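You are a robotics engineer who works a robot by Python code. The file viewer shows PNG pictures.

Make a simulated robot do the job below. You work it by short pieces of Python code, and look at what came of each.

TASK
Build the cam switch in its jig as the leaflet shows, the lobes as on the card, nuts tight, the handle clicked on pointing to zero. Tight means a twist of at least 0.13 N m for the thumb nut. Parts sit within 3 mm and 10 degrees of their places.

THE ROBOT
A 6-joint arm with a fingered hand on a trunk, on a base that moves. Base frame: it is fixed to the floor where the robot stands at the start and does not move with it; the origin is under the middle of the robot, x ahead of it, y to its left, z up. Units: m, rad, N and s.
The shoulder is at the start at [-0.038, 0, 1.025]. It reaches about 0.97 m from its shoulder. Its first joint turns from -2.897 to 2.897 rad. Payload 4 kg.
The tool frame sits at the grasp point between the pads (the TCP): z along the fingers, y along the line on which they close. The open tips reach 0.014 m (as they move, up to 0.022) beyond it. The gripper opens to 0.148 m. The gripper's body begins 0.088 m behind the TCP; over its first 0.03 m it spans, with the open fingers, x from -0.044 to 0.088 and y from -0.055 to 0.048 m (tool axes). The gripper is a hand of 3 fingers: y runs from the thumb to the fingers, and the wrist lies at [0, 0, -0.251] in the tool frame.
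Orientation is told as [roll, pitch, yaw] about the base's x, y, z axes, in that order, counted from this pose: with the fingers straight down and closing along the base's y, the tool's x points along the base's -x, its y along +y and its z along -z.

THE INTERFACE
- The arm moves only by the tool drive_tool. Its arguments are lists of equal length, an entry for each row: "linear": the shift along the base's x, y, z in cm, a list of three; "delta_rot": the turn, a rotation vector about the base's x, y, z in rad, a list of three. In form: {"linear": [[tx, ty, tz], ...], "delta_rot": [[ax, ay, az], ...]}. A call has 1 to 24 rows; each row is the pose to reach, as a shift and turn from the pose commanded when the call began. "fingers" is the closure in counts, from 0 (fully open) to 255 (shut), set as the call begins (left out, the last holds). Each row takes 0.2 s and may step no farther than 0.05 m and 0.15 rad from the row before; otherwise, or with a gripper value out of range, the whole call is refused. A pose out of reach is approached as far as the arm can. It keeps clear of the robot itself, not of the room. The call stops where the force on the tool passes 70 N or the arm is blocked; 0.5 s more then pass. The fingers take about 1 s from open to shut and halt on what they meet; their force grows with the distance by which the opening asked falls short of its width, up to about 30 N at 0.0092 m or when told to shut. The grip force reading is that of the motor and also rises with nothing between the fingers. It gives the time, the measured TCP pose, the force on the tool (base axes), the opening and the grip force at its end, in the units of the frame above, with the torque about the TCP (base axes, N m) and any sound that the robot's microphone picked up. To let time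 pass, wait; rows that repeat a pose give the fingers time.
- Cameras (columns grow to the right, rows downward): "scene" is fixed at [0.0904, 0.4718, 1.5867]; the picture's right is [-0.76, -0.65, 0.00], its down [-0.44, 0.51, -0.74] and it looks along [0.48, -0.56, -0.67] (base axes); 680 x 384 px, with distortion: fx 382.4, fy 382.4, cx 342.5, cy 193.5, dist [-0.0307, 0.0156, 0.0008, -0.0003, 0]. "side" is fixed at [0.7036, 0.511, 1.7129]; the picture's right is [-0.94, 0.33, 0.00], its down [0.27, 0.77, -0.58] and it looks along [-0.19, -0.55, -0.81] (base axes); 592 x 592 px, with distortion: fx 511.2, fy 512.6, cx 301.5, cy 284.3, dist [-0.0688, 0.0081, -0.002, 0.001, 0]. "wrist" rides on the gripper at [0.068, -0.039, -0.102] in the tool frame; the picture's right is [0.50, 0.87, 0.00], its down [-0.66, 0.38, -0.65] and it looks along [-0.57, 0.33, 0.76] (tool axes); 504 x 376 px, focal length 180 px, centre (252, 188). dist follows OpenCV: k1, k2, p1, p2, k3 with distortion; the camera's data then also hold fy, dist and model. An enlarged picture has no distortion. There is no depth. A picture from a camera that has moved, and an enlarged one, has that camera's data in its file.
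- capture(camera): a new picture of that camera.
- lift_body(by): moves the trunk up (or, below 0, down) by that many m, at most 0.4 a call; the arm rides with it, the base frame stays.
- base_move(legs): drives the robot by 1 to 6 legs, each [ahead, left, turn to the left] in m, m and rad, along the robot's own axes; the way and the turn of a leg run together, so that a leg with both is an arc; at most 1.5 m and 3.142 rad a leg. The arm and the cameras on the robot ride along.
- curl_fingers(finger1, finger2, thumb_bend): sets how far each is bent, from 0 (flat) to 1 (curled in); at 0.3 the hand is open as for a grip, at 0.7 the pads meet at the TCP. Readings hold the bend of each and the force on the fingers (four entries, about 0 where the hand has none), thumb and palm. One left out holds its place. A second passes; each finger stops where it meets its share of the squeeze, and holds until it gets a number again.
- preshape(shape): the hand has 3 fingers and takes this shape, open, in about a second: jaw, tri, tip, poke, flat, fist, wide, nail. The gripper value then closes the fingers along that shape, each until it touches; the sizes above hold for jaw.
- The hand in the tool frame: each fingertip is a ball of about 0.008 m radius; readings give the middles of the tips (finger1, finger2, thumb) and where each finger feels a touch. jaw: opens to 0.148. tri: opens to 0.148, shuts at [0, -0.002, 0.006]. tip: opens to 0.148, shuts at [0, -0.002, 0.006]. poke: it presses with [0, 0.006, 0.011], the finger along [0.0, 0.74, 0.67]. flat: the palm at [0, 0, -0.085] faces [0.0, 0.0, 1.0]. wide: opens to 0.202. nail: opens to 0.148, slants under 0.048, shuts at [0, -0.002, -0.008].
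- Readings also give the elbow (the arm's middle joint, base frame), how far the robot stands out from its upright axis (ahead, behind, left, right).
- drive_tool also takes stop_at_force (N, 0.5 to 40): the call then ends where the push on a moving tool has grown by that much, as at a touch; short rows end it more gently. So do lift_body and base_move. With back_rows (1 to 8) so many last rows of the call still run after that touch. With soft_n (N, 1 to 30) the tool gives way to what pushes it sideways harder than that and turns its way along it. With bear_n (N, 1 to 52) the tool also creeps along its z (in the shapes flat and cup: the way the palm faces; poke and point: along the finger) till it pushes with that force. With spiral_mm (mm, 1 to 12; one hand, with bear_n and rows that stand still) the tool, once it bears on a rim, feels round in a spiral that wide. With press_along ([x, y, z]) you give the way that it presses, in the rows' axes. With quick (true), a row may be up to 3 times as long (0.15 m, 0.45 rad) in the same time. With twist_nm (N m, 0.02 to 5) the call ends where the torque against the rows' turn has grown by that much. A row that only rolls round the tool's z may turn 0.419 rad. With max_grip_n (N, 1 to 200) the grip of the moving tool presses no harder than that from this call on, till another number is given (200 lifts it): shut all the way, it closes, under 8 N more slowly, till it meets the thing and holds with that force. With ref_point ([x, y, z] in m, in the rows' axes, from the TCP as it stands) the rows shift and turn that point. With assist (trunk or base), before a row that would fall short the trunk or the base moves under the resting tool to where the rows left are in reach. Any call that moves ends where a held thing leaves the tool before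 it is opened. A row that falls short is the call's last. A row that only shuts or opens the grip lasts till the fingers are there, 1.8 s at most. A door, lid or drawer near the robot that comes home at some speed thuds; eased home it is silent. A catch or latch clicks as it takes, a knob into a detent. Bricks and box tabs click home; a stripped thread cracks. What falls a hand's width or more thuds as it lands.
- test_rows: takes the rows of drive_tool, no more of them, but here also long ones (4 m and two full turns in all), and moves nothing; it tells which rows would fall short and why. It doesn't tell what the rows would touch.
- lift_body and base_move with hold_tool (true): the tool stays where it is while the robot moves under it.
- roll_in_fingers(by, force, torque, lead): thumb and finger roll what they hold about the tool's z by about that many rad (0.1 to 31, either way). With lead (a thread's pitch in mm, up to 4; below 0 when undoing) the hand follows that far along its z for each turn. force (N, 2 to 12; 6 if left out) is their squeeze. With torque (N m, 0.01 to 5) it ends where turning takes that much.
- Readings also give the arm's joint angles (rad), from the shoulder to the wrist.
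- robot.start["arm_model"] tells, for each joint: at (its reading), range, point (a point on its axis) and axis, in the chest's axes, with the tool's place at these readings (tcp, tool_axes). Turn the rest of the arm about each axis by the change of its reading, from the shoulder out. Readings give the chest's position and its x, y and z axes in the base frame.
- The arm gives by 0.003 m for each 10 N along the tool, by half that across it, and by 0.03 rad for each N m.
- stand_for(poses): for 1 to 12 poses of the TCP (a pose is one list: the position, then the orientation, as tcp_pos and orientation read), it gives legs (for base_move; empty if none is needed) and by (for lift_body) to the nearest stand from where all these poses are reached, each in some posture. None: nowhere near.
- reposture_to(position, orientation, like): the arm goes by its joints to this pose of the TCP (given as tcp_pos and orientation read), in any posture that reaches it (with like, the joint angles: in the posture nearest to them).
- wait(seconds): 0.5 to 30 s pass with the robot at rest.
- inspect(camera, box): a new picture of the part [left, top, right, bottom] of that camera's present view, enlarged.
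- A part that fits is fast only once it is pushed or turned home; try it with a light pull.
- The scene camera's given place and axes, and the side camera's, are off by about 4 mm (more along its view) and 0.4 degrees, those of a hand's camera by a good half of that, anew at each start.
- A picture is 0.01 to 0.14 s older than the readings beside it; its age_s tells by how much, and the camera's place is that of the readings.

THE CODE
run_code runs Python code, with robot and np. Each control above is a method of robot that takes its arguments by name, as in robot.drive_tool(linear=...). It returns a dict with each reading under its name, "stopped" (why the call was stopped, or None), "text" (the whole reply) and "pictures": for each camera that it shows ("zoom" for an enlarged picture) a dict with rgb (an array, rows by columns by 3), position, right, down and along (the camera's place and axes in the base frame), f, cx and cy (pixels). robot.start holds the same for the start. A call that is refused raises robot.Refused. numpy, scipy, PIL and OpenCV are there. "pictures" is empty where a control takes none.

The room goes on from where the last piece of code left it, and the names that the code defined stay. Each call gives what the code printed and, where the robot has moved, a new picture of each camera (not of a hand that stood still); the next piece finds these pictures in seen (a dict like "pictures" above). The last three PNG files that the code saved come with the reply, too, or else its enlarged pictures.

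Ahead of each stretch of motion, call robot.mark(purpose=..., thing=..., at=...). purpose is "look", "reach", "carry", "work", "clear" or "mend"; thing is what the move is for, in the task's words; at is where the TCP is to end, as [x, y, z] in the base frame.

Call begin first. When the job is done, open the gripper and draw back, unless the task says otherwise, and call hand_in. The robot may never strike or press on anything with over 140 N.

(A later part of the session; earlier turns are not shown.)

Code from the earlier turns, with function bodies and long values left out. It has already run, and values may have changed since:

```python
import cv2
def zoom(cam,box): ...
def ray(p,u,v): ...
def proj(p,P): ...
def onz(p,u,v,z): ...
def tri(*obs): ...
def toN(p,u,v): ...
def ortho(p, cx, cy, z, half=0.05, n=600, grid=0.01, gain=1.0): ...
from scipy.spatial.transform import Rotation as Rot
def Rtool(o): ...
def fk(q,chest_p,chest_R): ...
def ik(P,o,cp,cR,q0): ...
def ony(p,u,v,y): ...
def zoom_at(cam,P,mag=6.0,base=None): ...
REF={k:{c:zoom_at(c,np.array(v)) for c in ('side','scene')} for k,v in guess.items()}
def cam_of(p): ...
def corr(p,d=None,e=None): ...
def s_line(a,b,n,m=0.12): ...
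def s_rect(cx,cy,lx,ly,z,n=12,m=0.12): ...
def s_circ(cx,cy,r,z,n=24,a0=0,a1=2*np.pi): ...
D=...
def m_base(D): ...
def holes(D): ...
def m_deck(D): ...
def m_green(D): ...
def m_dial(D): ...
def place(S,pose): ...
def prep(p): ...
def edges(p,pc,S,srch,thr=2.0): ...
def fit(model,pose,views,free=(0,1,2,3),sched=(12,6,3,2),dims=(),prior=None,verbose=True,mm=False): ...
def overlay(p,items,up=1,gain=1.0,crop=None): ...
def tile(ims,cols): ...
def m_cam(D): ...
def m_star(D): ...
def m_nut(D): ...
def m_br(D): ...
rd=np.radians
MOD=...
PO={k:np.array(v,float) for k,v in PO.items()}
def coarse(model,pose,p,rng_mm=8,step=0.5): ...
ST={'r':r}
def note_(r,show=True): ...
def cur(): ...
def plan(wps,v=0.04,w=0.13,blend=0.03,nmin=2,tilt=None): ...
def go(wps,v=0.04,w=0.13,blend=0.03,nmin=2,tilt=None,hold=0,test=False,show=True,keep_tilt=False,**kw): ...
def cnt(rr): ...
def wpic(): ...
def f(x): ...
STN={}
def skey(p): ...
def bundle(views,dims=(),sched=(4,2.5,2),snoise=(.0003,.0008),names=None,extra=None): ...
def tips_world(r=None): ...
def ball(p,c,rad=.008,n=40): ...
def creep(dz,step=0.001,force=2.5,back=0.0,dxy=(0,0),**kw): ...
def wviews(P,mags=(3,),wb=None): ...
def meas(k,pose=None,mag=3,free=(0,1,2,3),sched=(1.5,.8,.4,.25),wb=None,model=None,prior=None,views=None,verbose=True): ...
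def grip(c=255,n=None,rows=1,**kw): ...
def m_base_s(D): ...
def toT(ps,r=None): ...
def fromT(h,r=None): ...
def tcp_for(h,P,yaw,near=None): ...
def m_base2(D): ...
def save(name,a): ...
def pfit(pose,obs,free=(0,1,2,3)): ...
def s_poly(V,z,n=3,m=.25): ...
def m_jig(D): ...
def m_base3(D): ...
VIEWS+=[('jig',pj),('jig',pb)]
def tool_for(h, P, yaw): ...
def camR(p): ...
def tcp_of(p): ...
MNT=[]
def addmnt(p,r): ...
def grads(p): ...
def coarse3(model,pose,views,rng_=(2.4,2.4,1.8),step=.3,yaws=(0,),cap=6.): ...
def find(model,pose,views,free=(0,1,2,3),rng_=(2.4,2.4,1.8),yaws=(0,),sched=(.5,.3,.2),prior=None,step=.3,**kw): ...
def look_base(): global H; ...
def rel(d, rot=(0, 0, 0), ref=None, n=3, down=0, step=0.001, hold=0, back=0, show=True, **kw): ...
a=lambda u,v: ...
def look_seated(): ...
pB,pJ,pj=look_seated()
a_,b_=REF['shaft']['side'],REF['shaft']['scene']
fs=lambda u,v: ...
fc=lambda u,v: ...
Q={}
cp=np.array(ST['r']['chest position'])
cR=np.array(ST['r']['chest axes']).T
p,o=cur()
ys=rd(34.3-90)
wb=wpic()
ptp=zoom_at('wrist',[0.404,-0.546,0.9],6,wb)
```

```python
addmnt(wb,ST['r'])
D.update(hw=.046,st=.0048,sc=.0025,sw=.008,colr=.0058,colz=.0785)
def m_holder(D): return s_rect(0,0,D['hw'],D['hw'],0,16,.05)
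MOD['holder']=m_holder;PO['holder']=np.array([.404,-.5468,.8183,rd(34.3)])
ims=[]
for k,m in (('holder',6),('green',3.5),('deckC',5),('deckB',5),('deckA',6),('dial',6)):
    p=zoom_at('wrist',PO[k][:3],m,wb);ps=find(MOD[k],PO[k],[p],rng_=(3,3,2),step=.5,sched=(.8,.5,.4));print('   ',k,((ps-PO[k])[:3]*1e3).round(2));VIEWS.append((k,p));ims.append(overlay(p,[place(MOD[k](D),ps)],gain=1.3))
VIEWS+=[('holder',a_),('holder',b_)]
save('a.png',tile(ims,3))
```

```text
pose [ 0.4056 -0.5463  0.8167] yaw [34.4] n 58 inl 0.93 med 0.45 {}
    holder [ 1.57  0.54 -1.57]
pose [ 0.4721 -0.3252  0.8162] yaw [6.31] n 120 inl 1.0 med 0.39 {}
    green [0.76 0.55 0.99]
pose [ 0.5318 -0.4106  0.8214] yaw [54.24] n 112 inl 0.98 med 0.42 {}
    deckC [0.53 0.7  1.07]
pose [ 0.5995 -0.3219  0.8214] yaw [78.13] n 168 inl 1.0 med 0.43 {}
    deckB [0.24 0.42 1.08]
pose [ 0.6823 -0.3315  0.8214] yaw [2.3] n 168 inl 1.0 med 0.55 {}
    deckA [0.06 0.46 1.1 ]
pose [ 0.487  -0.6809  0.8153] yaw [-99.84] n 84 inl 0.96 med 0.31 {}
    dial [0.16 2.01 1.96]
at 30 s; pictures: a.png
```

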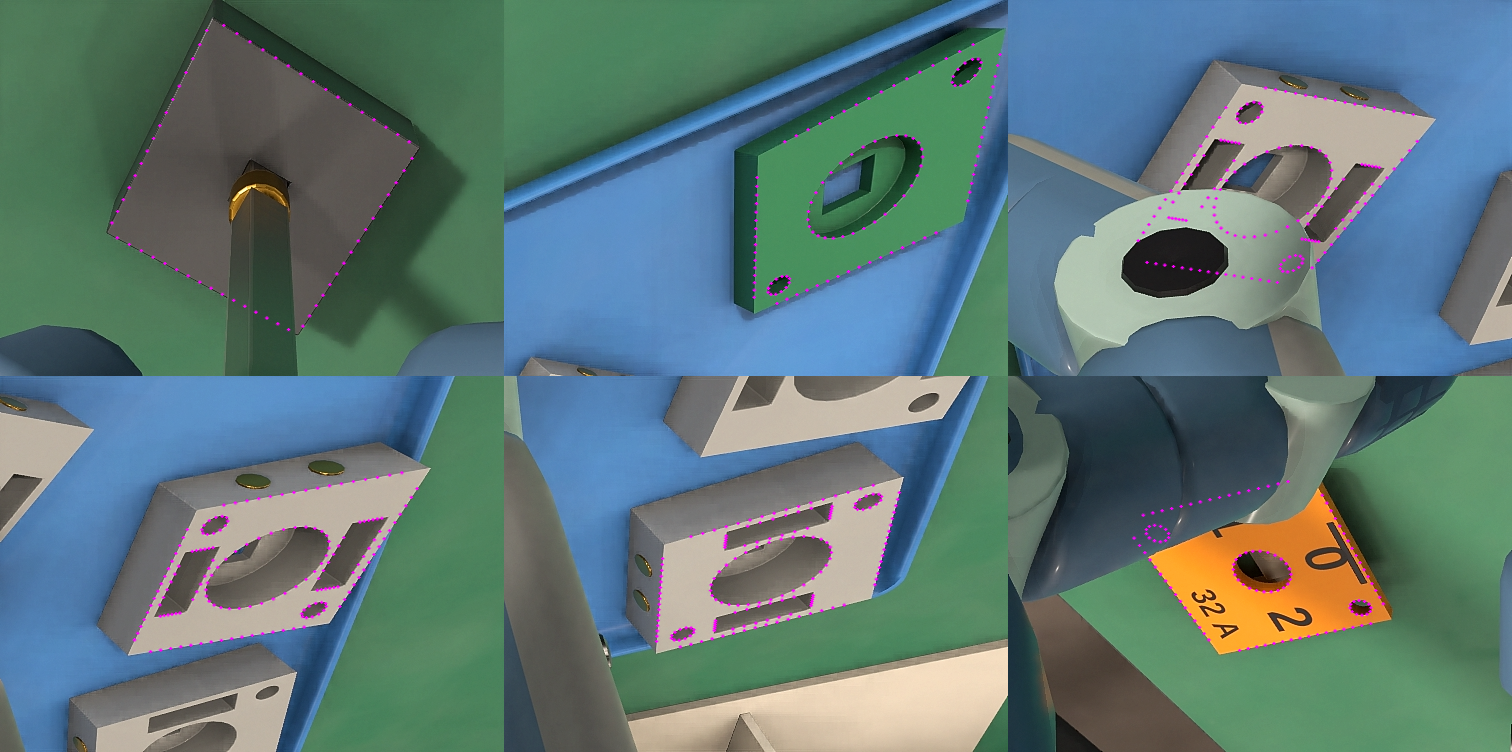

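```python
bundle(VIEWS,dims=('hw','bh','cr','hr','sx','sy','gr','dr'),sched=(6,3,2),snoise=(.0005,.001),names=['jig','holder','deckA','deckB','deckC','green','dial','red'])
def m_shaft(D):
    h=D['sw']/2
    return np.vstack([s_rect(0,0,D['st'],D['st'],0,5,.2),s_rect(0,0,D['sw'],D['sw'],-D['sc'],6,.15)]+[s_line([sx*h,sy*h,-.005],[sx*h,sy*h,-.074],24,0) for sx in(1,-1) for sy in(1,-1)])
ps_=zoom_at('wrist',[0.404,-0.5468,0.872],4,wb)
g=np.array([*PO['holder'][:2],.9095,PO['holder'][3],0,0])
g=coarse3(m_shaft,g,[ps_,ptp],(2,2,2),.25)
pS,dd=fit(m_shaft,g,[ps_,ptp],free=range(6),sched=(.5,.3,.2),mm=True,dims=('st','sc'),prior=[1,1,.001,1,.02,.02])
save('a.png',tile([overlay(p,[place(m_shaft(dd),pS)],2,1.5) for p in (ps_,ptp)],2));print(tcp_of(wb),ST['r']['tcp_pos'])
```

```text
side [ 0.86 -2.36  4.08 -0.28 -2.08  0.38] sd [1.21 1.53 1.87 0.58 0.93 0.99]
scene [-1.38 -1.4  -2.6   4.98 -2.87 -2.55] sd [1.14 1.81 1.62 0.75 0.98 0.8 ]
wrist [-1.17  0.59  3.95  4.05  1.15 -0.66] sd [0.61 1.51 1.81 0.66 0.88 1.01]
deckA [ 0.683  -0.3324  0.8205] 2.33 sd [0.65 0.69 2.26]
deckB [ 0.6002 -0.3228  0.8205] 78.17 sd [0.64 0.65 2.25]
deckC [ 0.5324 -0.4117  0.8205] 54.27 sd [0.67 0.63 2.25]
dial [ 0.4884 -0.6826  0.8138] -99.79 sd [0.85 0.65 2.28]
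green [ 0.4726 -0.3263  0.8155] 6.31 sd [0.64 0.61 2.25]
holder [ 0.4056 -0.5477  0.8181] 34.5 sd [0.76 0.61 2.26]
jig [ 0.8453 -0.1184  0.827 ] -1.41 sd [0.62 0.79 2.26]
red [0.6796 0.2363 0.816 ] 98.45 sd [0.73 0.72 2.25]
{'hw': 46.27, 'bh': 6.3, 'cr': 14.8, 'hr': 3.08, 'sx': 8.87, 'sy': 24.91, 'gr': 14.04, 'dr': 8.01}
station noise [[-0.12, -0.06, -0.36, 0.12, -0.05, 0.28], [0.33, 0.12, -0.97, 0.02, -0.08, 0.74], [-0.53, -0.29, 0.54, -0.27, 0.31, -0.36], [-0.16, -0.23, 0.35, 0.19, 0.34, -0.69], [-0.11, -0.06, 0.3, -0.17, -0.09, -0.02], [0.58, 0.55, 0.11, -0.0, -0.3, 0.14]] med 0.392
pose [ 0.4064 -0.5473  0.9077] yaw [34.79 -0.42 -0.94] n 240 inl 0.86 med 0.61 {'st': np.float64(0.00453), 'sc': np.float64(0.00319)}
{'tcp_pos': array([ 0.40473315, -0.54435982,  0.93652505]), 'orientation': array([-1.78271255e-04,  7.60434954e-04, -9.73325926e-01])} [0.4039, -0.5436, 0.9354]
at 30 s; pictures: a.png
```

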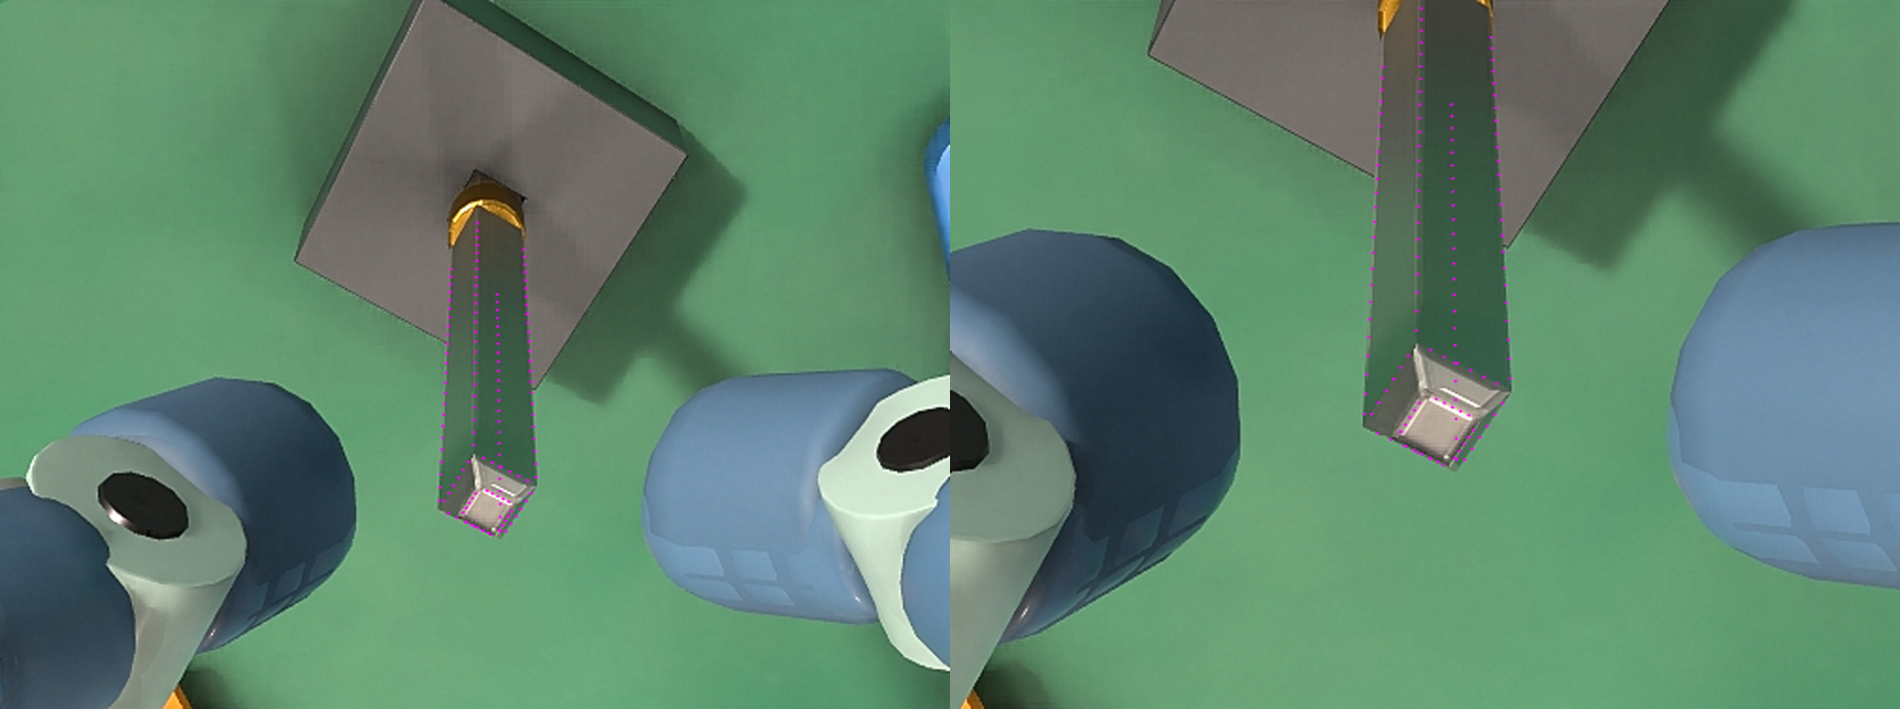

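```python
D.update(st=.0045,sc=.003)
def sync(wb):
    # take the pose that this picture's data imply as the present one
    t=tcp_of(wb);r=dict(ST['r']);r['tcp_pos']=list(t['tcp_pos']);ST['r']=r
sync(wb)
robot.mark(purpose='reach',thing='shaft',at=[0.4055,-0.547,0.9045])
r=go([[0.4055,-0.547,0.925,rd(34.6-90)],[0.4055,-0.547,0.9045,rd(34.6-90)]],v=0.015,blend=.005)
r=grip(255,14)
wb=wpic();ps_=zoom_at('wrist',[0.4055,-0.547,0.87],4,wb)
```

```text
t 30.9 tcp [0.4052, -0.5473, 0.9033] rpy [  0.     0.17 -55.23] F [-0.1, -0.4, 0.6] M [0.0, 0.0, -0.03] w 0.0337 gf 0.1 ff [0.0, 0.0, 0.1, 0.0, 0.0, 0.0] 
  tips [[0.0197, 0.0126, 0.0059], [-0.0216, 0.0113, 0.0057], [-0.0003, -0.0243, 0.0052]] q [1.131, 0.522, 0.0, 1.96, 0.209, 0.614, -1.902] STOP: None
  >> joints allow a turn about the tool's z of: [4.887, -1.047]
t 32.6 tcp [0.4051, -0.5473, 0.903] rpy [  0.     0.06 -55.23] F [0.2, 0.7, -0.6] M [-0.01, -0.01, 0.01] w 0.0077 gf 14.0 ff [9.4, 11.1, 0.0, 0.0, 9.1, 0.0] 
  tips [[0.0084, 0.0035, 0.0045], [-0.0096, 0.0049, 0.0051], [-0.0005, -0.0101, 0.0048]] q [1.131, 0.522, 0.0, 1.962, 0.209, 0.613, -1.904] STOP: None
  >> mean force: [0.12, 0.04, 0.26] | touch: [[0.0029, 0.0032, 0.0052], [-0.0055, 0.0034, 0.0048], [-0.0001, -0.0049, 0.0051]] | joints allow a turn about the tool's z of: [4.887, -1.047]
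at 33 s; pictures: scene, wrist, side, 218_zoom.png
```

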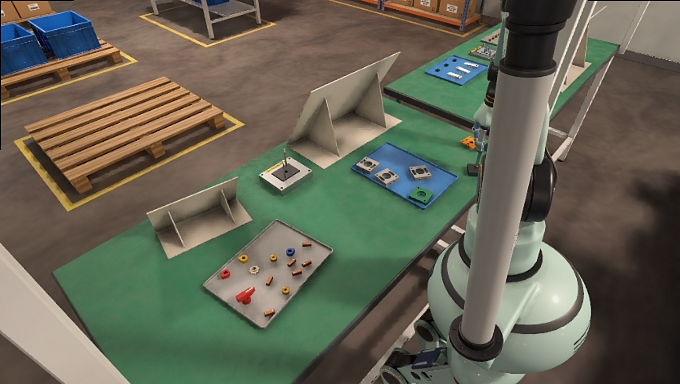

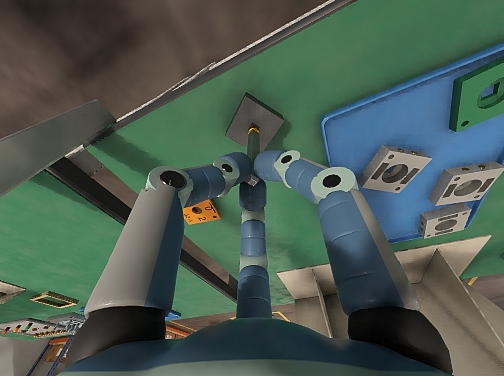

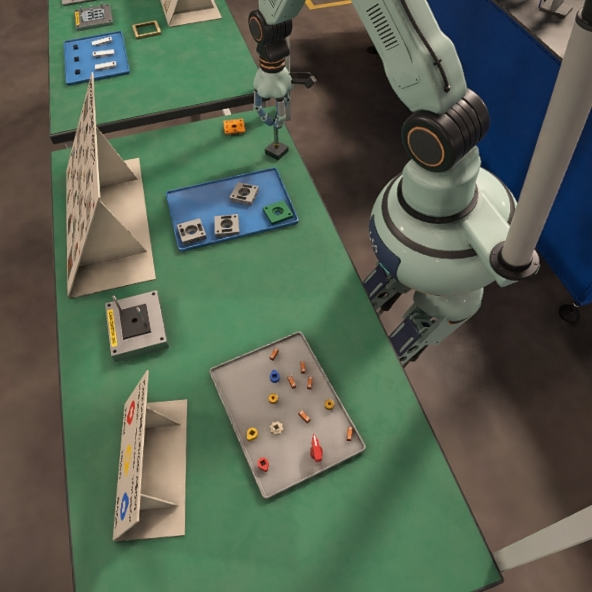

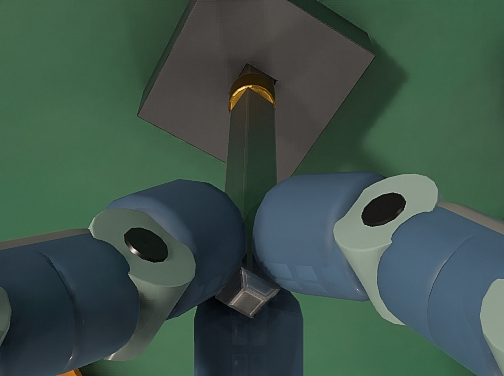

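```python
J=PO['jig'].copy()
robot.mark(purpose='carry',thing='shaft into the base plate',at=[float(J[0]),float(J[1]),0.903])
p,o=cur()
r=go([[p[0],p[1],0.93,o[2]]],v=0.008,keep_tilt=True)
yj=J[3]-np.pi/2
r=go([[p[0],p[1],0.965,o[2]],[0.66,-0.125,0.965,rd(-85)],[J[0],J[1],0.96,yj],[J[0],J[1],0.941,yj]],v=0.035,blend=[.02,.1,.012])
wb=wpic();ps_=zoom_at('wrist',[J[0],J[1],0.90],4,wb);pl=zoom_at('wrist',[J[0],J[1],0.845],6,wb);pss=zoom_at('side',[J[0],J[1],0.88]);psc=zoom_at('scene',[J[0],J[1],0.88])
save('a.png',tile([ps_['rgb'],pl['rgb'],pss['rgb'],psc['rgb']],2))
```

```text
t 34.2 tcp [0.4055, -0.5467, 0.9301] rpy [ -0.11   0.06 -55.23] F [0.6, -0.2, -1.2] M [0.02, -0.04, 0.02] w 0.0079 gf 14.9 ff [12.5, 13.6, 0.0, 0.0, 10.3, 0.0] 
  tips [[0.008, 0.0044, 0.0059], [-0.0096, 0.0049, 0.0051], [0.0, -0.0096, 0.0039]] q [1.138, 0.468, 0.0, 1.953, 0.192, 0.674, -1.89] STOP: None
  >> touch: [[0.0026, 0.003, 0.0049], [-0.0051, 0.0043, 0.0049], [0.0001, -0.0042, 0.0043]] | joints allow a turn about the tool's z of: [4.887, -1.047]
t 39.4 tcp [0.8439, -0.1177, 0.9412] rpy [ 6.000e-02 -1.100e-01 -9.156e+01] F [-0.8, -0.2, -1.5] M [0.02, 0.0, 0.01] w 0.0075 gf 13.8 ff [13.3, 14.3, 0.0, 0.0, 7.7, 0.1] 
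  tips [[0.0076, 0.005, 0.0046], [-0.0096, 0.0049, 0.0051], [0.0, -0.0096, 0.0039]] q [-0.016, 0.782, 0.0, 1.152, -0.003, 1.073, 0.051] STOP: None
  >> touch: [[0.0026, 0.0038, 0.0046], [-0.005, 0.004, 0.0049], [0.0002, -0.0027, 0.0041]] | joints allow a turn about the tool's z of: [2.967, -2.967]
at 39 s; pictures: scene, wrist, side, a.png
```

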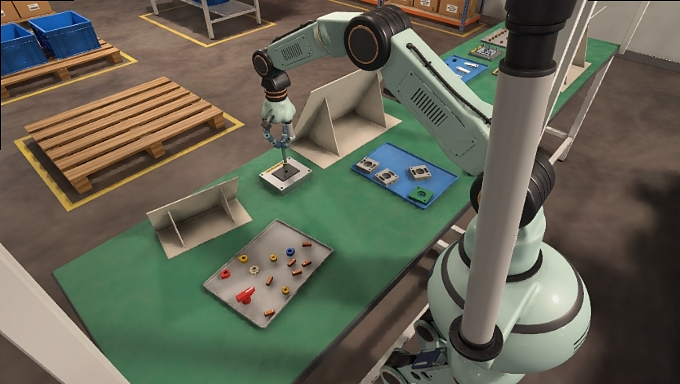

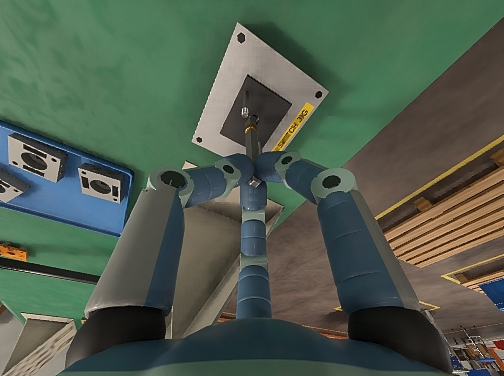

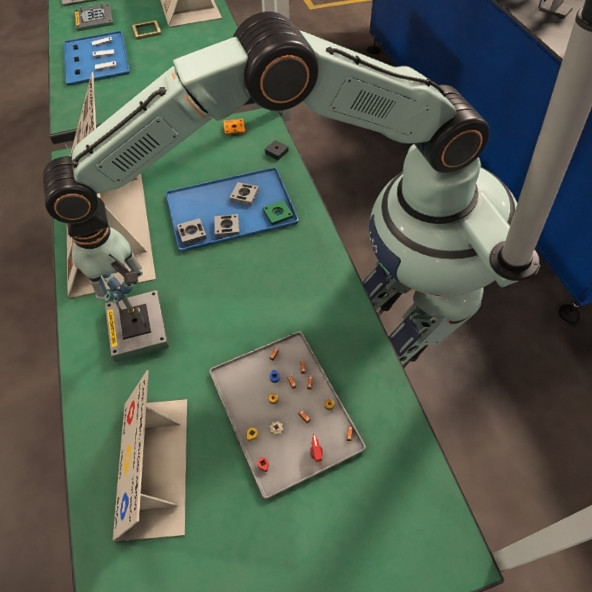

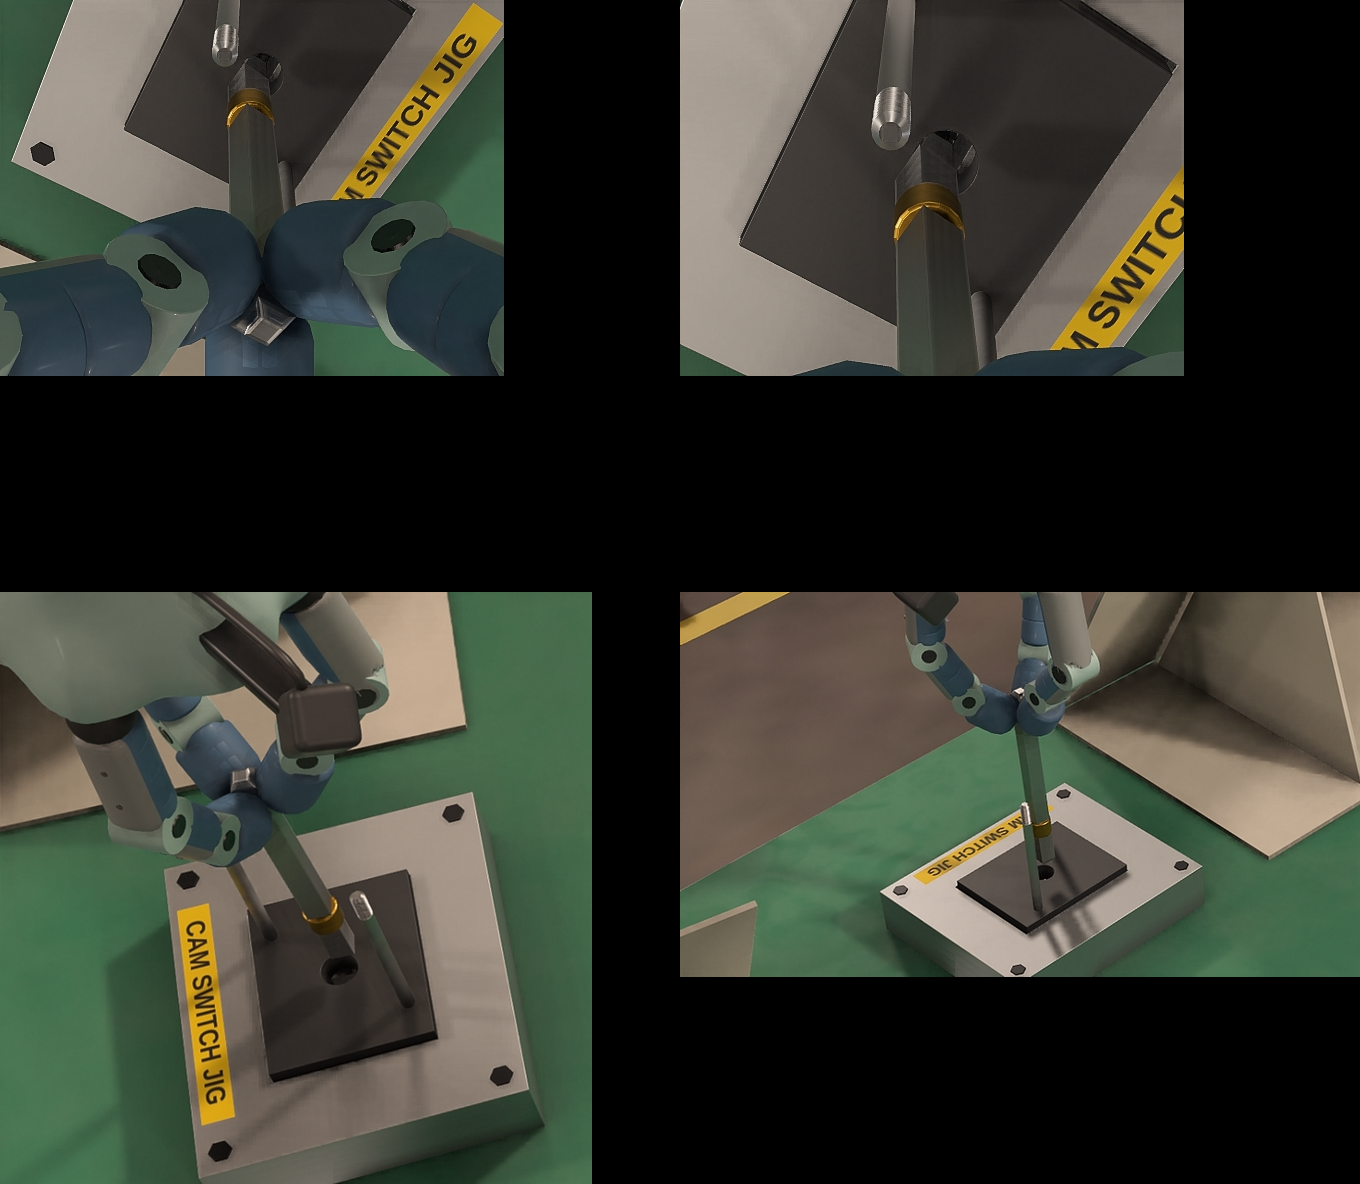

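```python
addmnt(wb,ST['r']);MP=np.array(MNT)[:,:3].mean(0)
_corr0=corr if '_corr0' not in globals() else _corr0
def corr(p,d=None,e=None):
    if d is None and e is None and cam_of(p)=='wrist': e=STN.get(skey(p))
    return _corr0(p,d,e)
pj=zoom_at('wrist',J[:3]+[0,0,0],2.6,wb)
j=find(m_jig,J,[pj]);print(((j-J)[:3]*1e3).round(2))
STN[skey(pj)]=np.r_[(J-j)[:3],0,0,0];VIEWS.append(('jig',pj))
for k,m in (('deckA',6),('deckB',5)):
    VIEWS.append((k,zoom_at('wrist',PO[k][:3],m,wb)))
bundle(VIEWS,sched=(6,3,2),snoise=(.0005,.001),names=['jig','holder','deckA','deckB','deckC','green','dial','red'])
J=PO['jig'].copy()
def true_tcp(p):
    t=tcp_of(p);e=STN.get(skey(p),np.zeros(6));c=np.array(p['position']);Re=Rot.from_rotvec(e[3:])
    return {'tcp_pos':c+e[:3]+Re.apply(t['tcp_pos']-c),'orientation':(Re*Rot.from_euler('xyz',t['orientation'])).as_euler('xyz')}
print(true_tcp(wb))
save('a.png',tile([cv2.resize(pss['rgb'][150:450,180:440],None,fx=3,fy=3,interpolation=cv2.INTER_CUBIC)*1.0,cv2.resize(psc['rgb'][60:360,240:500],None,fx=3,fy=3,interpolation=cv2.INTER_CUBIC)*1.0],2))
save('b.png',np.clip(cv2.resize(pl['rgb'][60:300,130:370],None,fx=4,fy=4,interpolation=cv2.INTER_CUBIC)*1.8,0,255))
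```

```text
pose [ 0.8477 -0.1188  0.8276] yaw [-1.42] n 151 inl 0.9 med 0.49 {}
[ 2.4  -0.39  0.54]
side [-0.88 -2.96  4.36 -0.56 -1.48  1.09] sd [0.99 1.45 1.85 0.56 0.82 0.79]
scene [-1.94 -2.27 -1.69  4.84 -2.37 -1.79] sd [1.1  1.78 1.57 0.71 0.83 0.64]
wrist [-2.37  0.5   4.27  3.87  0.82  0.26] sd [0.37 1.48 1.72 0.6  0.72 0.81]
deckA [ 0.6836 -0.3334  0.8202] 2.28 sd [0.37 0.36 2.24]
deckB [ 0.6008 -0.3238  0.8202] 78.11 sd [0.37 0.37 2.24]
deckC [ 0.533  -0.4126  0.8203] 54.22 sd [0.39 0.39 2.24]
dial [ 0.4887 -0.6834  0.8134] -99.84 sd [0.51 0.44 2.26]
green [ 0.4732 -0.3271  0.8152] 6.26 sd [0.37 0.41 2.24]
holder [ 0.406  -0.5484  0.8178] 34.49 sd [0.45 0.44 2.25]
jig [ 0.8462 -0.1196  0.8268] -1.47 sd [0.38 0.38 2.24]
red [0.6808 0.2354 0.8159] 98.4 sd [0.56 0.41 2.24]
{}
station noise [[0.7, 0.3, -0.34, 0.13, 0.15, 0.28], [0.17, 0.1, -0.87, -0.03, 0.03, 0.75], [-0.71, -0.3, 0.58, -0.37, 0.32, -0.34], [-0.33, -0.22, 0.38, 0.14, 0.34, -0.63], [0.04, -0.21, 0.41, -0.24, -0.21, -0.08], [0.75, 0.42, 0.2, -0.04, -0.32, 0.03], [-0.65, -0.04, -0.39, -0.12, -0.5, -0.0]] med 0.39
{'tcp_pos': array([ 0.84619097, -0.11892959,  0.94107664]), 'orientation': array([ 3.99442027e-04,  6.62857082e-04, -1.59891537e+00])}
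at 39 s; pictures: a.png, b.png
```

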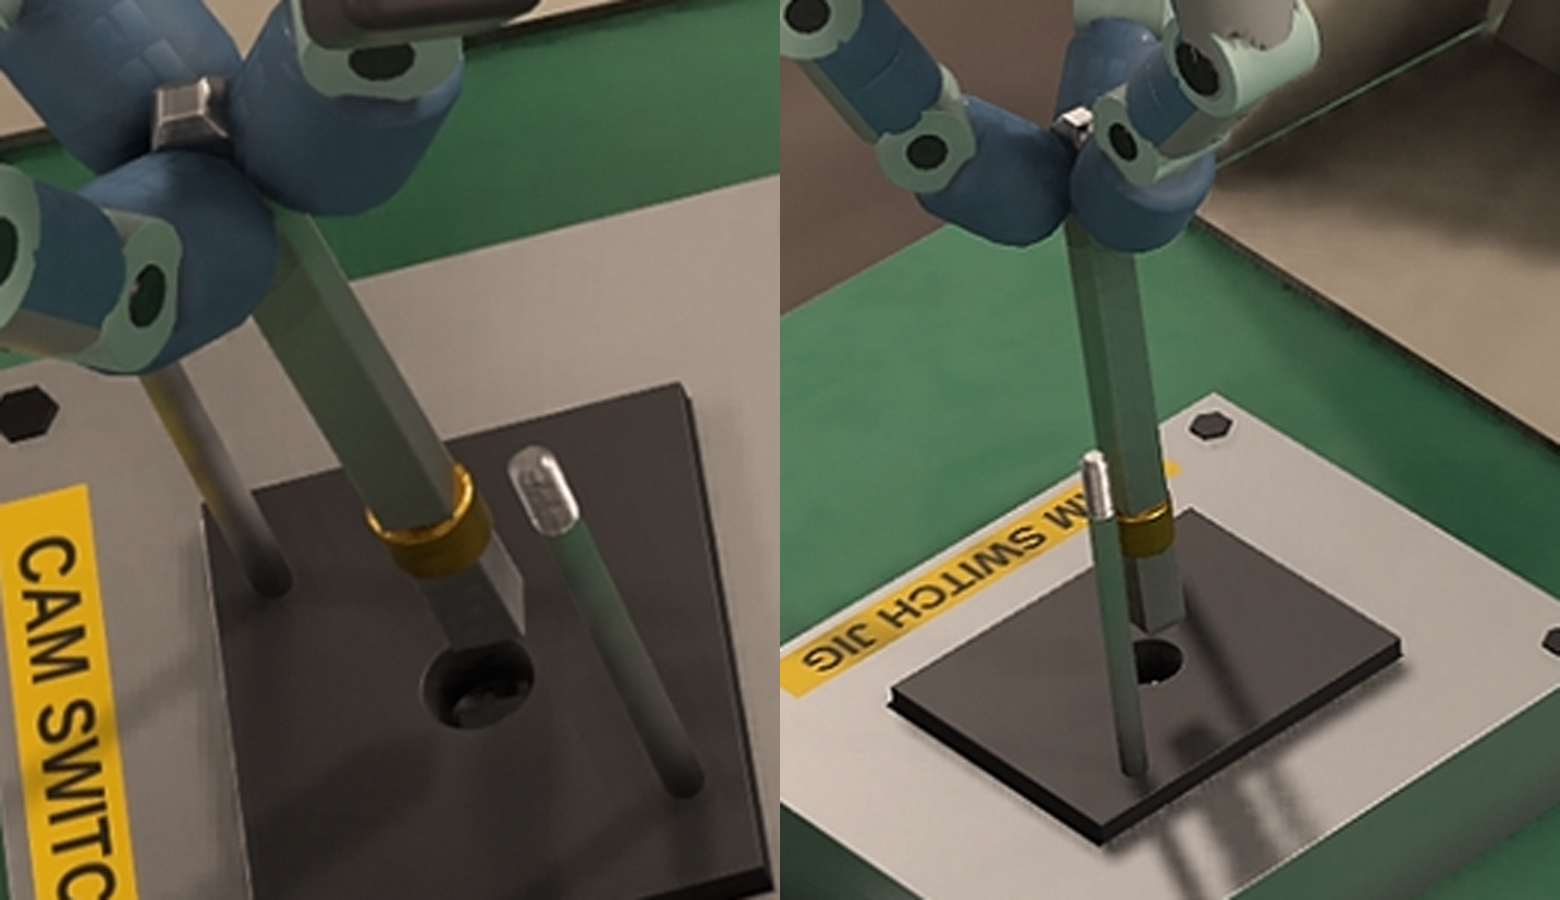

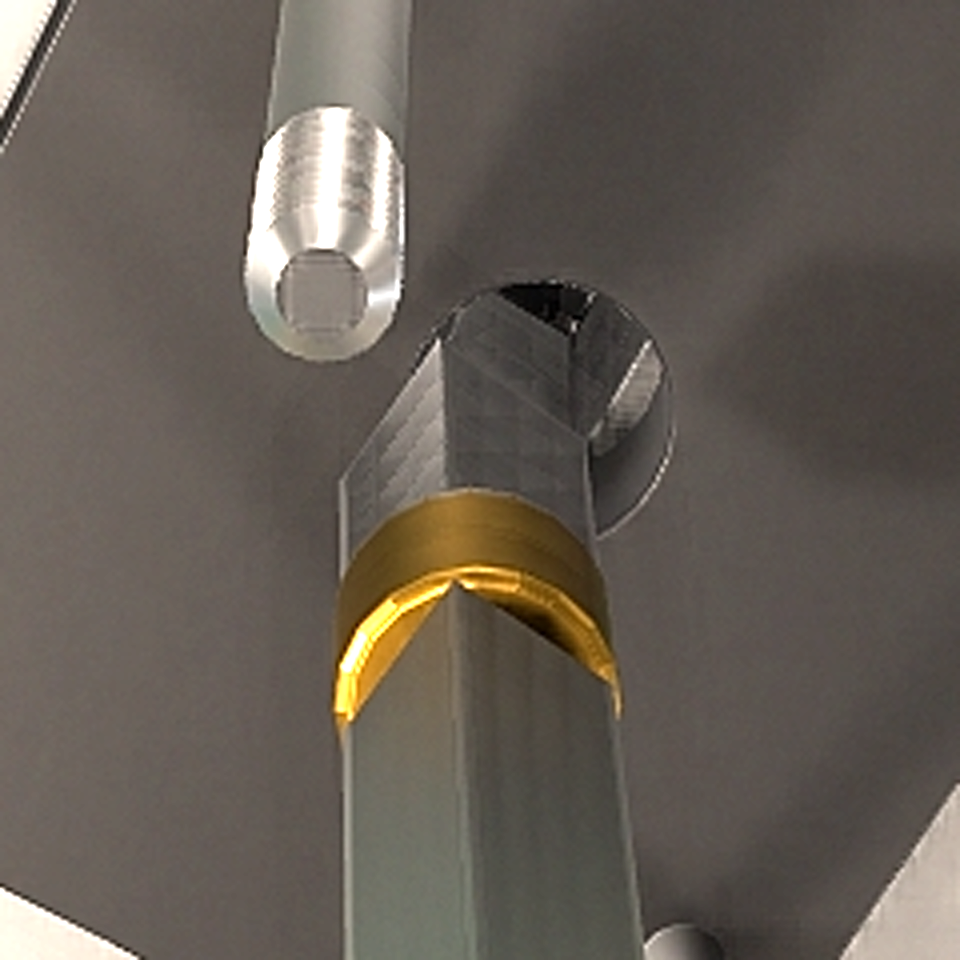

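```python
fw=lambda u,v:(u/4+130,v/4+60);fs=lambda u,v:(u/3+180,v/3+150);fc=lambda u,v:((u-780)/3+240,v/3+60)
print(tri((corr(pl),*fw(443,337)),(corr(pss),*fs(524,636)),(corr(psc),*fc(1148,629))),tri((corr(ps_),267,326),(corr(pss),*fs(184,100)),(corr(psc),*fc(1076,118))))
L=.1
g=pfit([.846,-.119,.946,J[3],0,0],[(pl,[-.004,.004,-L],fw(443,337)),(pl,[-.004,-.004,-L],fw(342,480)),(pl,[.004,.004,-L],fw(586,437)),(pss,[-.004,.004,-L],fs(524,636)),(psc,[-.004,.004,-L],fc(1148,629)),(ps_,[0,0,0],(267,326)),(pss,[0,0,0],fs(184,100)),(psc,[0,0,0],fc(1076,118))],free=range(6))
D['sl']=L
def m_shaft2(D):
    h=D['sw']/2;z=-D['sl']
    return np.vstack([s_rect(0,0,D['st'],D['st'],0,5,.2),s_rect(0,0,D['sw'],D['sw'],-D['sc'],4,.15)]+[s_line([sx*h,sy*h,-.025],[sx*h,sy*h,-.074],24,0) for sx,sy in((1,1),(-1,1),(-1,-1))]
      +[s_line([sx*h,sy*h,z+.001],[sx*h,sy*h,z+.007],6,0) for sx,sy in((1,1),(-1,1),(-1,-1))]+[s_line([-h,h,z],[h,h,z],8),s_line([-h,h,z],[-h,-h,z],8)])
pS,dd=fit(m_shaft2,g,[ps_,pl,pss,psc],free=range(6),sched=(3,2,1.5),dims=('sl','sw'))
D['sl']=float(dd['sl'])
bot=place(np.array([[0,0,-D['sl'],1,0,0]]),pS)[0,:3];print('lower shoulder - jig mm',((bot-J[:3])*1e3).round(2),np.degrees(pS[3]-J[3]))
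save('a.png',tile([overlay(p,[place(m_shaft2(D),pS)],1.6,1.5) for p in (ps_,pl,pss,psc)],2))
```

```text
(array([ 0.83761127, -0.11426466,  0.84582805]), [7.027904668870349e-05, 0.00042908532339187426, 0.0004754452016010808]) (array([ 0.84557037, -0.11967407,  0.94660637]), [0.00023221530821883804, 0.000431248091555593, 0.00020391743617793236])
pfit [ 0.8458 -0.1201  0.9459] [-7.25  0.9   2.78] [-0.1 -0.5 -0.4  0.2  0.5  0.1 -0.3 -1.3 -0.9  0.3 -0.5  0.7 -0.   1.9
  0.5  0.3]
pose [ 0.8458 -0.1209  0.9455] yaw [-7.91  0.95  2.57] n 484 inl 0.86 med 0.77 {'sl': np.float64(0.10172), 'sw': np.float64(0.00799)}
lower shoulder - jig mm [-4.93  0.37 17.07] -6.440735722546677
at 39 s; pictures: a.png
```

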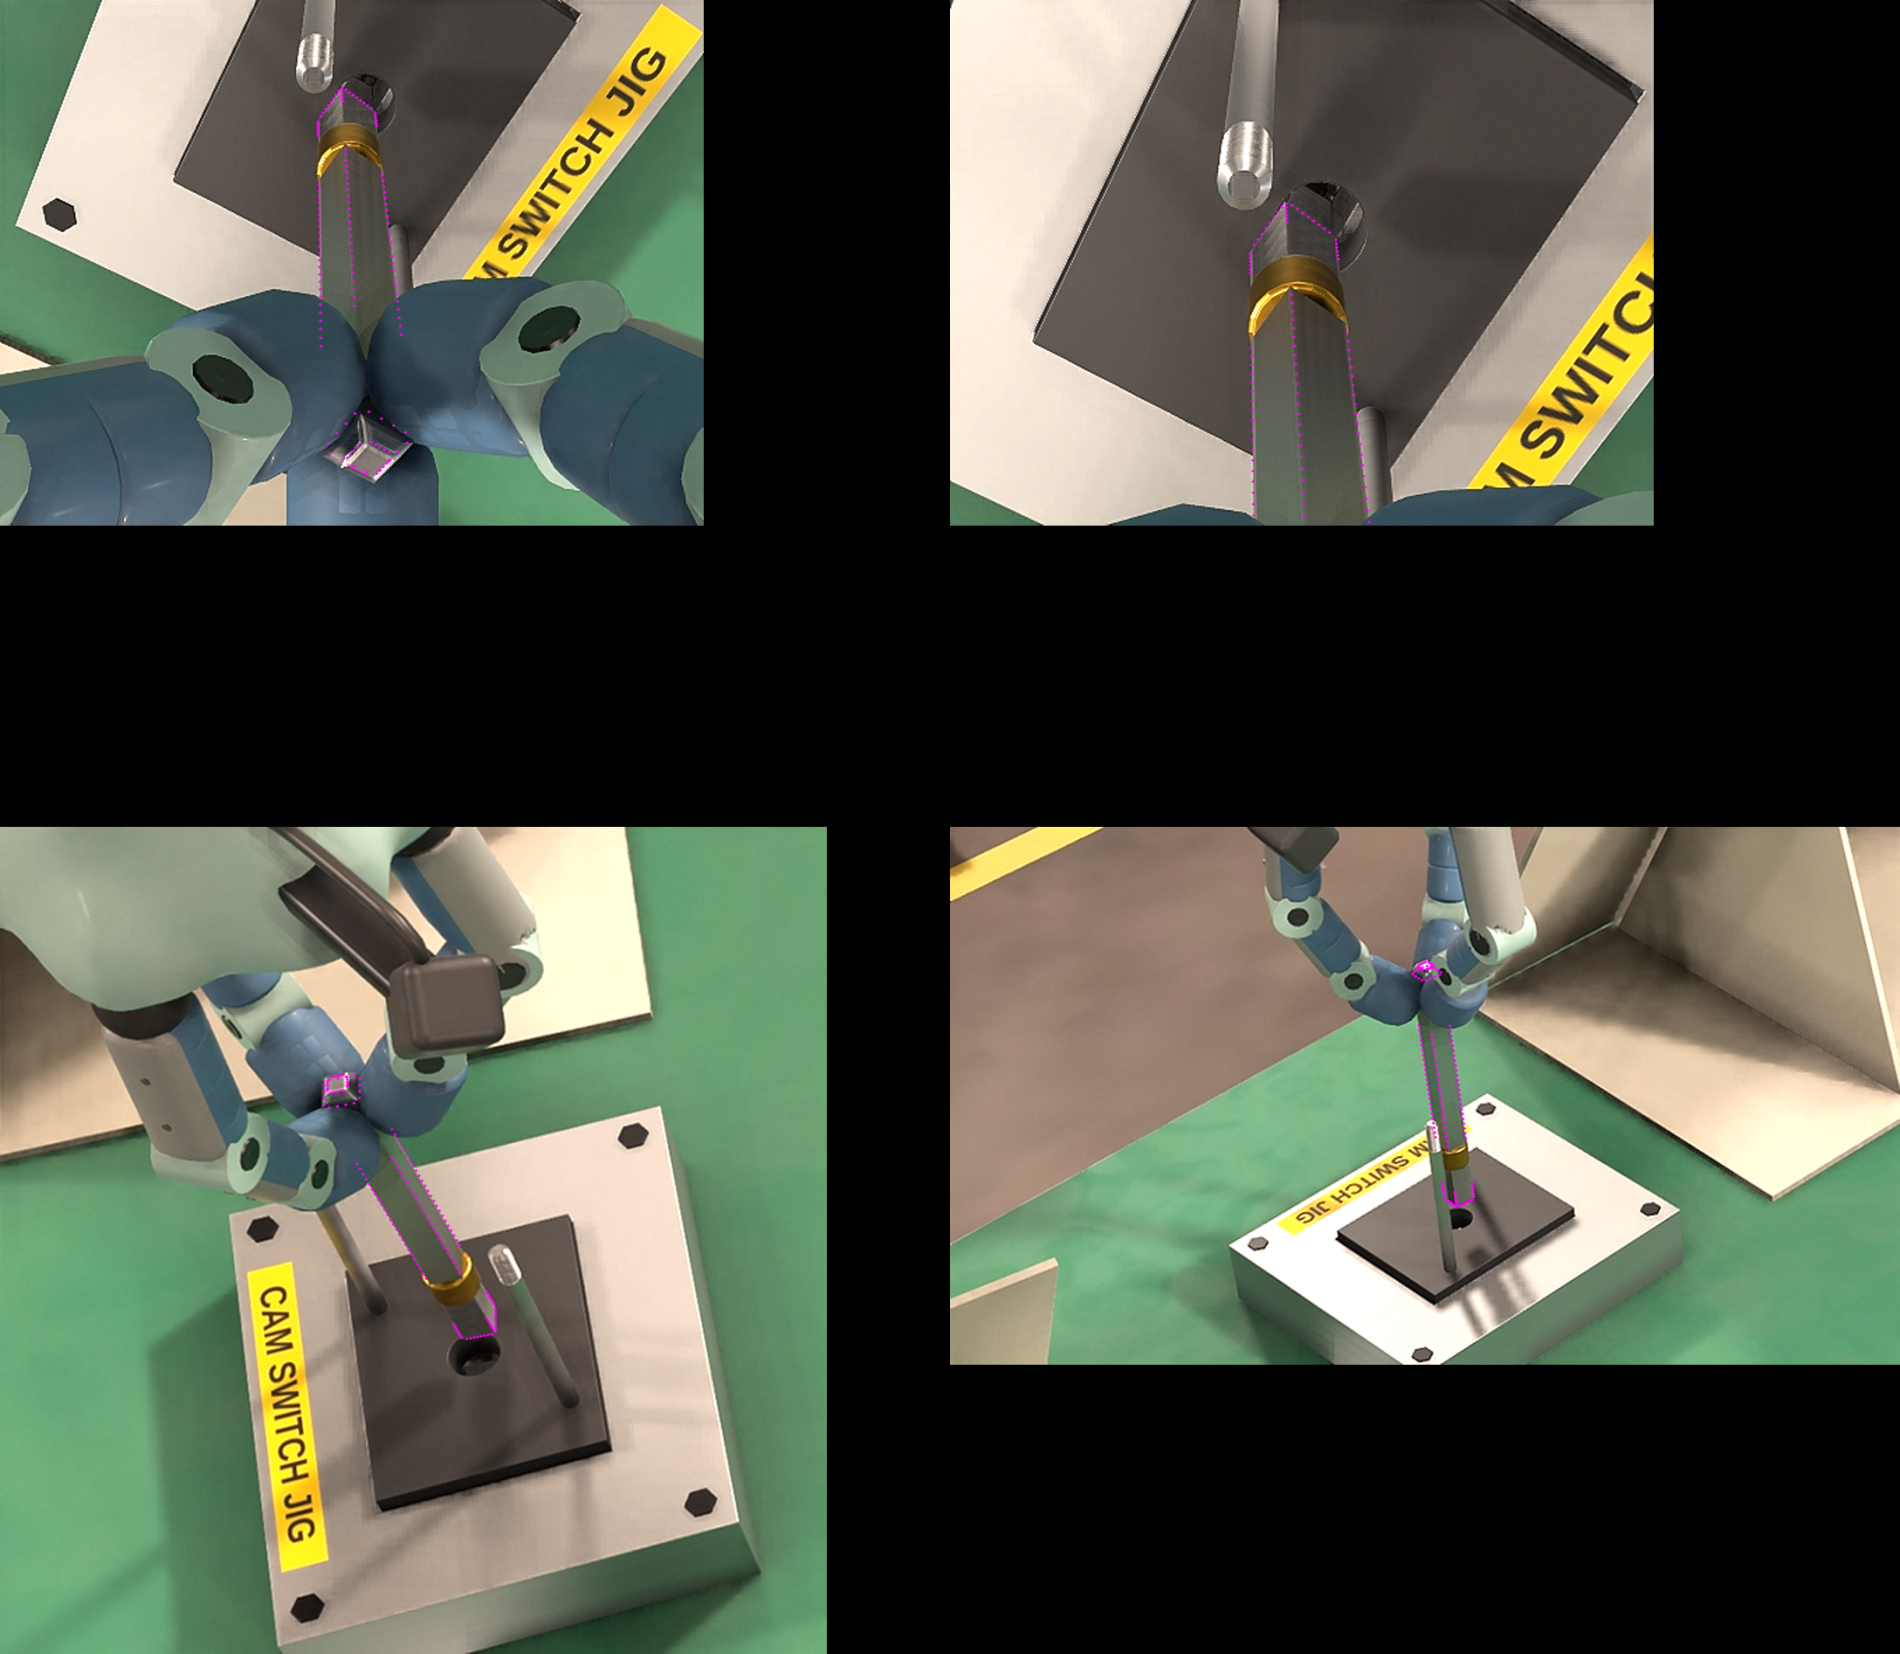

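```python
def Rof(ps):
    R=Rot.from_euler('z',ps[3])
    return Rot.from_rotvec([ps[4],ps[5],0])*R if len(ps)>4 else R
def pt_of(ps,X): return ps[:3]+Rof(ps).apply(X)
def lock(wb=None,mag=None,show=False):
    # anchor this hand-camera station on the jig
    wb=wb or wpic();STN.pop(skey(wb),None);J=PO['jig']
    uv=proj(corr(wb),place(m_jig(D),J)[:,:3]);lo=np.clip(uv.min(0)-6,0,None);hi=np.minimum(uv.max(0)+6,[504,376])
    w=min(max(hi[0]-lo[0],(hi[1]-lo[1])*504/376),504);h=w*376/504;c=(lo+hi)/2;x0=np.clip(c[0]-w/2,0,504-w);y0=np.clip(c[1]-h/2,0,376-h)
    pj=robot.inspect(camera='wrist',box=[float(x0),float(y0),float(x0+w),float(y0+h)])['pictures']['zoom']
    j=find(m_jig_o,np.r_[J,0,0],[pj],free=range(6),rng_=(2.1,2.1,2.1),sched=(.7,.5,.35),prior=[.002,.002,.002,.0004,.0004,.0004],verbose=False)
    Re=Rot.from_euler('z',J[3])*Rof(j).inv();c=corr(pj)['position'];STN[skey(wb)]=np.r_[J[:3]+Re.apply(c-j[:3])-c,Re.as_rotvec()]
    S=place(m_jig_o(D),J);e,n,ok=edges(pj,corr(pj),S,3);res=((proj(corr(pj),S[:,:3])-e)*n).sum(1)[ok]
    print('lock',(STN[skey(wb)]*1e3).round(2),'n',int((abs(res)<.7).sum()),'/',len(S))
    t=true_tcp(wb);r=dict(ST['r']);r['tcp_pos']=list(t['tcp_pos']);r['orientation']=list(t['orientation']);ST['r']=r
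    return wb,pj
def m_jig_o(D):
    S=m_jig(D);return np.vstack([S[:96],S[96+56+20:]])
def aim(ps,X,target,yaw,n=3,level=True,**kw):
    # bring the held part's point X to target, level and at that yaw
    c=pt_of(ps,X);dy=(yaw-ps[3]+np.pi)%(2*np.pi)-np.pi
    rot=(Rot.from_euler('z',ps[3]+dy)*Rof(ps).inv()).as_rotvec() if level else np.array([0,0,dy])
    print('shift mm',((np.array(target)-c)*1e3).round(2),'turn deg',np.degrees(rot).round(2))
    return rel(np.array(target)-c,rot,ref=c,n=n,**kw)
pS=(pS+g)/2;D['sl']=.101
r_=dict(ST['r']);r_.update(true_tcp(wb));ST['r']=r_
H=toT(pS)
r=aim(pS,[0,0,-D['sl']],[J[0]-.0002,J[1]-.0002,J[2]+.004+.0065],J[3],n=5,hold=1)
def look_shaft():
    global H
    wb,pj=lock();g=fromT(H);ps_=zoom_at('wrist',g[:3]-[0,0,.04],4,wb);pl=zoom_at('wrist',g[:3]-[0,0,.09],6,wb);pss=zoom_at('side',[J[0],J[1],0.88]);psc=zoom_at('scene',[J[0],J[1],0.88])
    s=find(m_shaft2,g,[ps_,pl,pss,psc],free=range(6),rng_=(1.5,1.5,1),sched=(.8,.6,.4));H=toT(s)
    print('lower shoulder - jig mm',((pt_of(s,[0,0,-D['sl']])-J[:3])*1e3).round(2),'top',((s[:3]-J[:3])*1e3).round(2),np.degrees(s[3]-J[3]).round(2))
    save('a.png',tile([overlay(p,[place(m_shaft2(D),s)],1.6,1.5)[:600] for p in (ps_,pl,pss,psc)],2));return s
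pS=look_shaft()
```

```text
shift mm [ 4.86 -0.93 -7.48] turn deg [-0.78 -2.72  6.11]
t 40.8 tcp [0.8455, -0.1182, 0.9327] rpy [  2.86  -0.97 -85.26] F [-0.6, 0.4, -0.8] M [0.01, -0.04, 0.0] w 0.0072 gf 13.9 ff [13.3, 14.6, 0.1, 0.0, 7.2, 0.0] 
  tips [[0.0076, 0.005, 0.0046], [-0.0097, 0.0065, 0.0052], [0.0, -0.0096, 0.0039]] q [-0.021, 0.759, 0.0, 1.223, -0.021, 0.974, -0.047] STOP: None
  >> touch: [[0.0032, 0.004, 0.0048], [-0.0049, 0.0047, 0.0046], [-0.0016, -0.0032, 0.0051]] | joints allow a turn about the tool's z of: [2.967, -2.967]
lock [ 1.7  -0.81  0.01 -0.15  0.18  1.52] n 114 / 144
pose [ 0.8472 -0.1213  0.9372] yaw [-0.92  0.42 -0.51] n 484 inl 0.75 med 0.8 {}
lower shoulder - jig mm [ 1.95 -1.01  9.35] top [  1.05  -1.76 110.34] 0.55
at 41 s; pictures: scene, wrist, side, a.png
```

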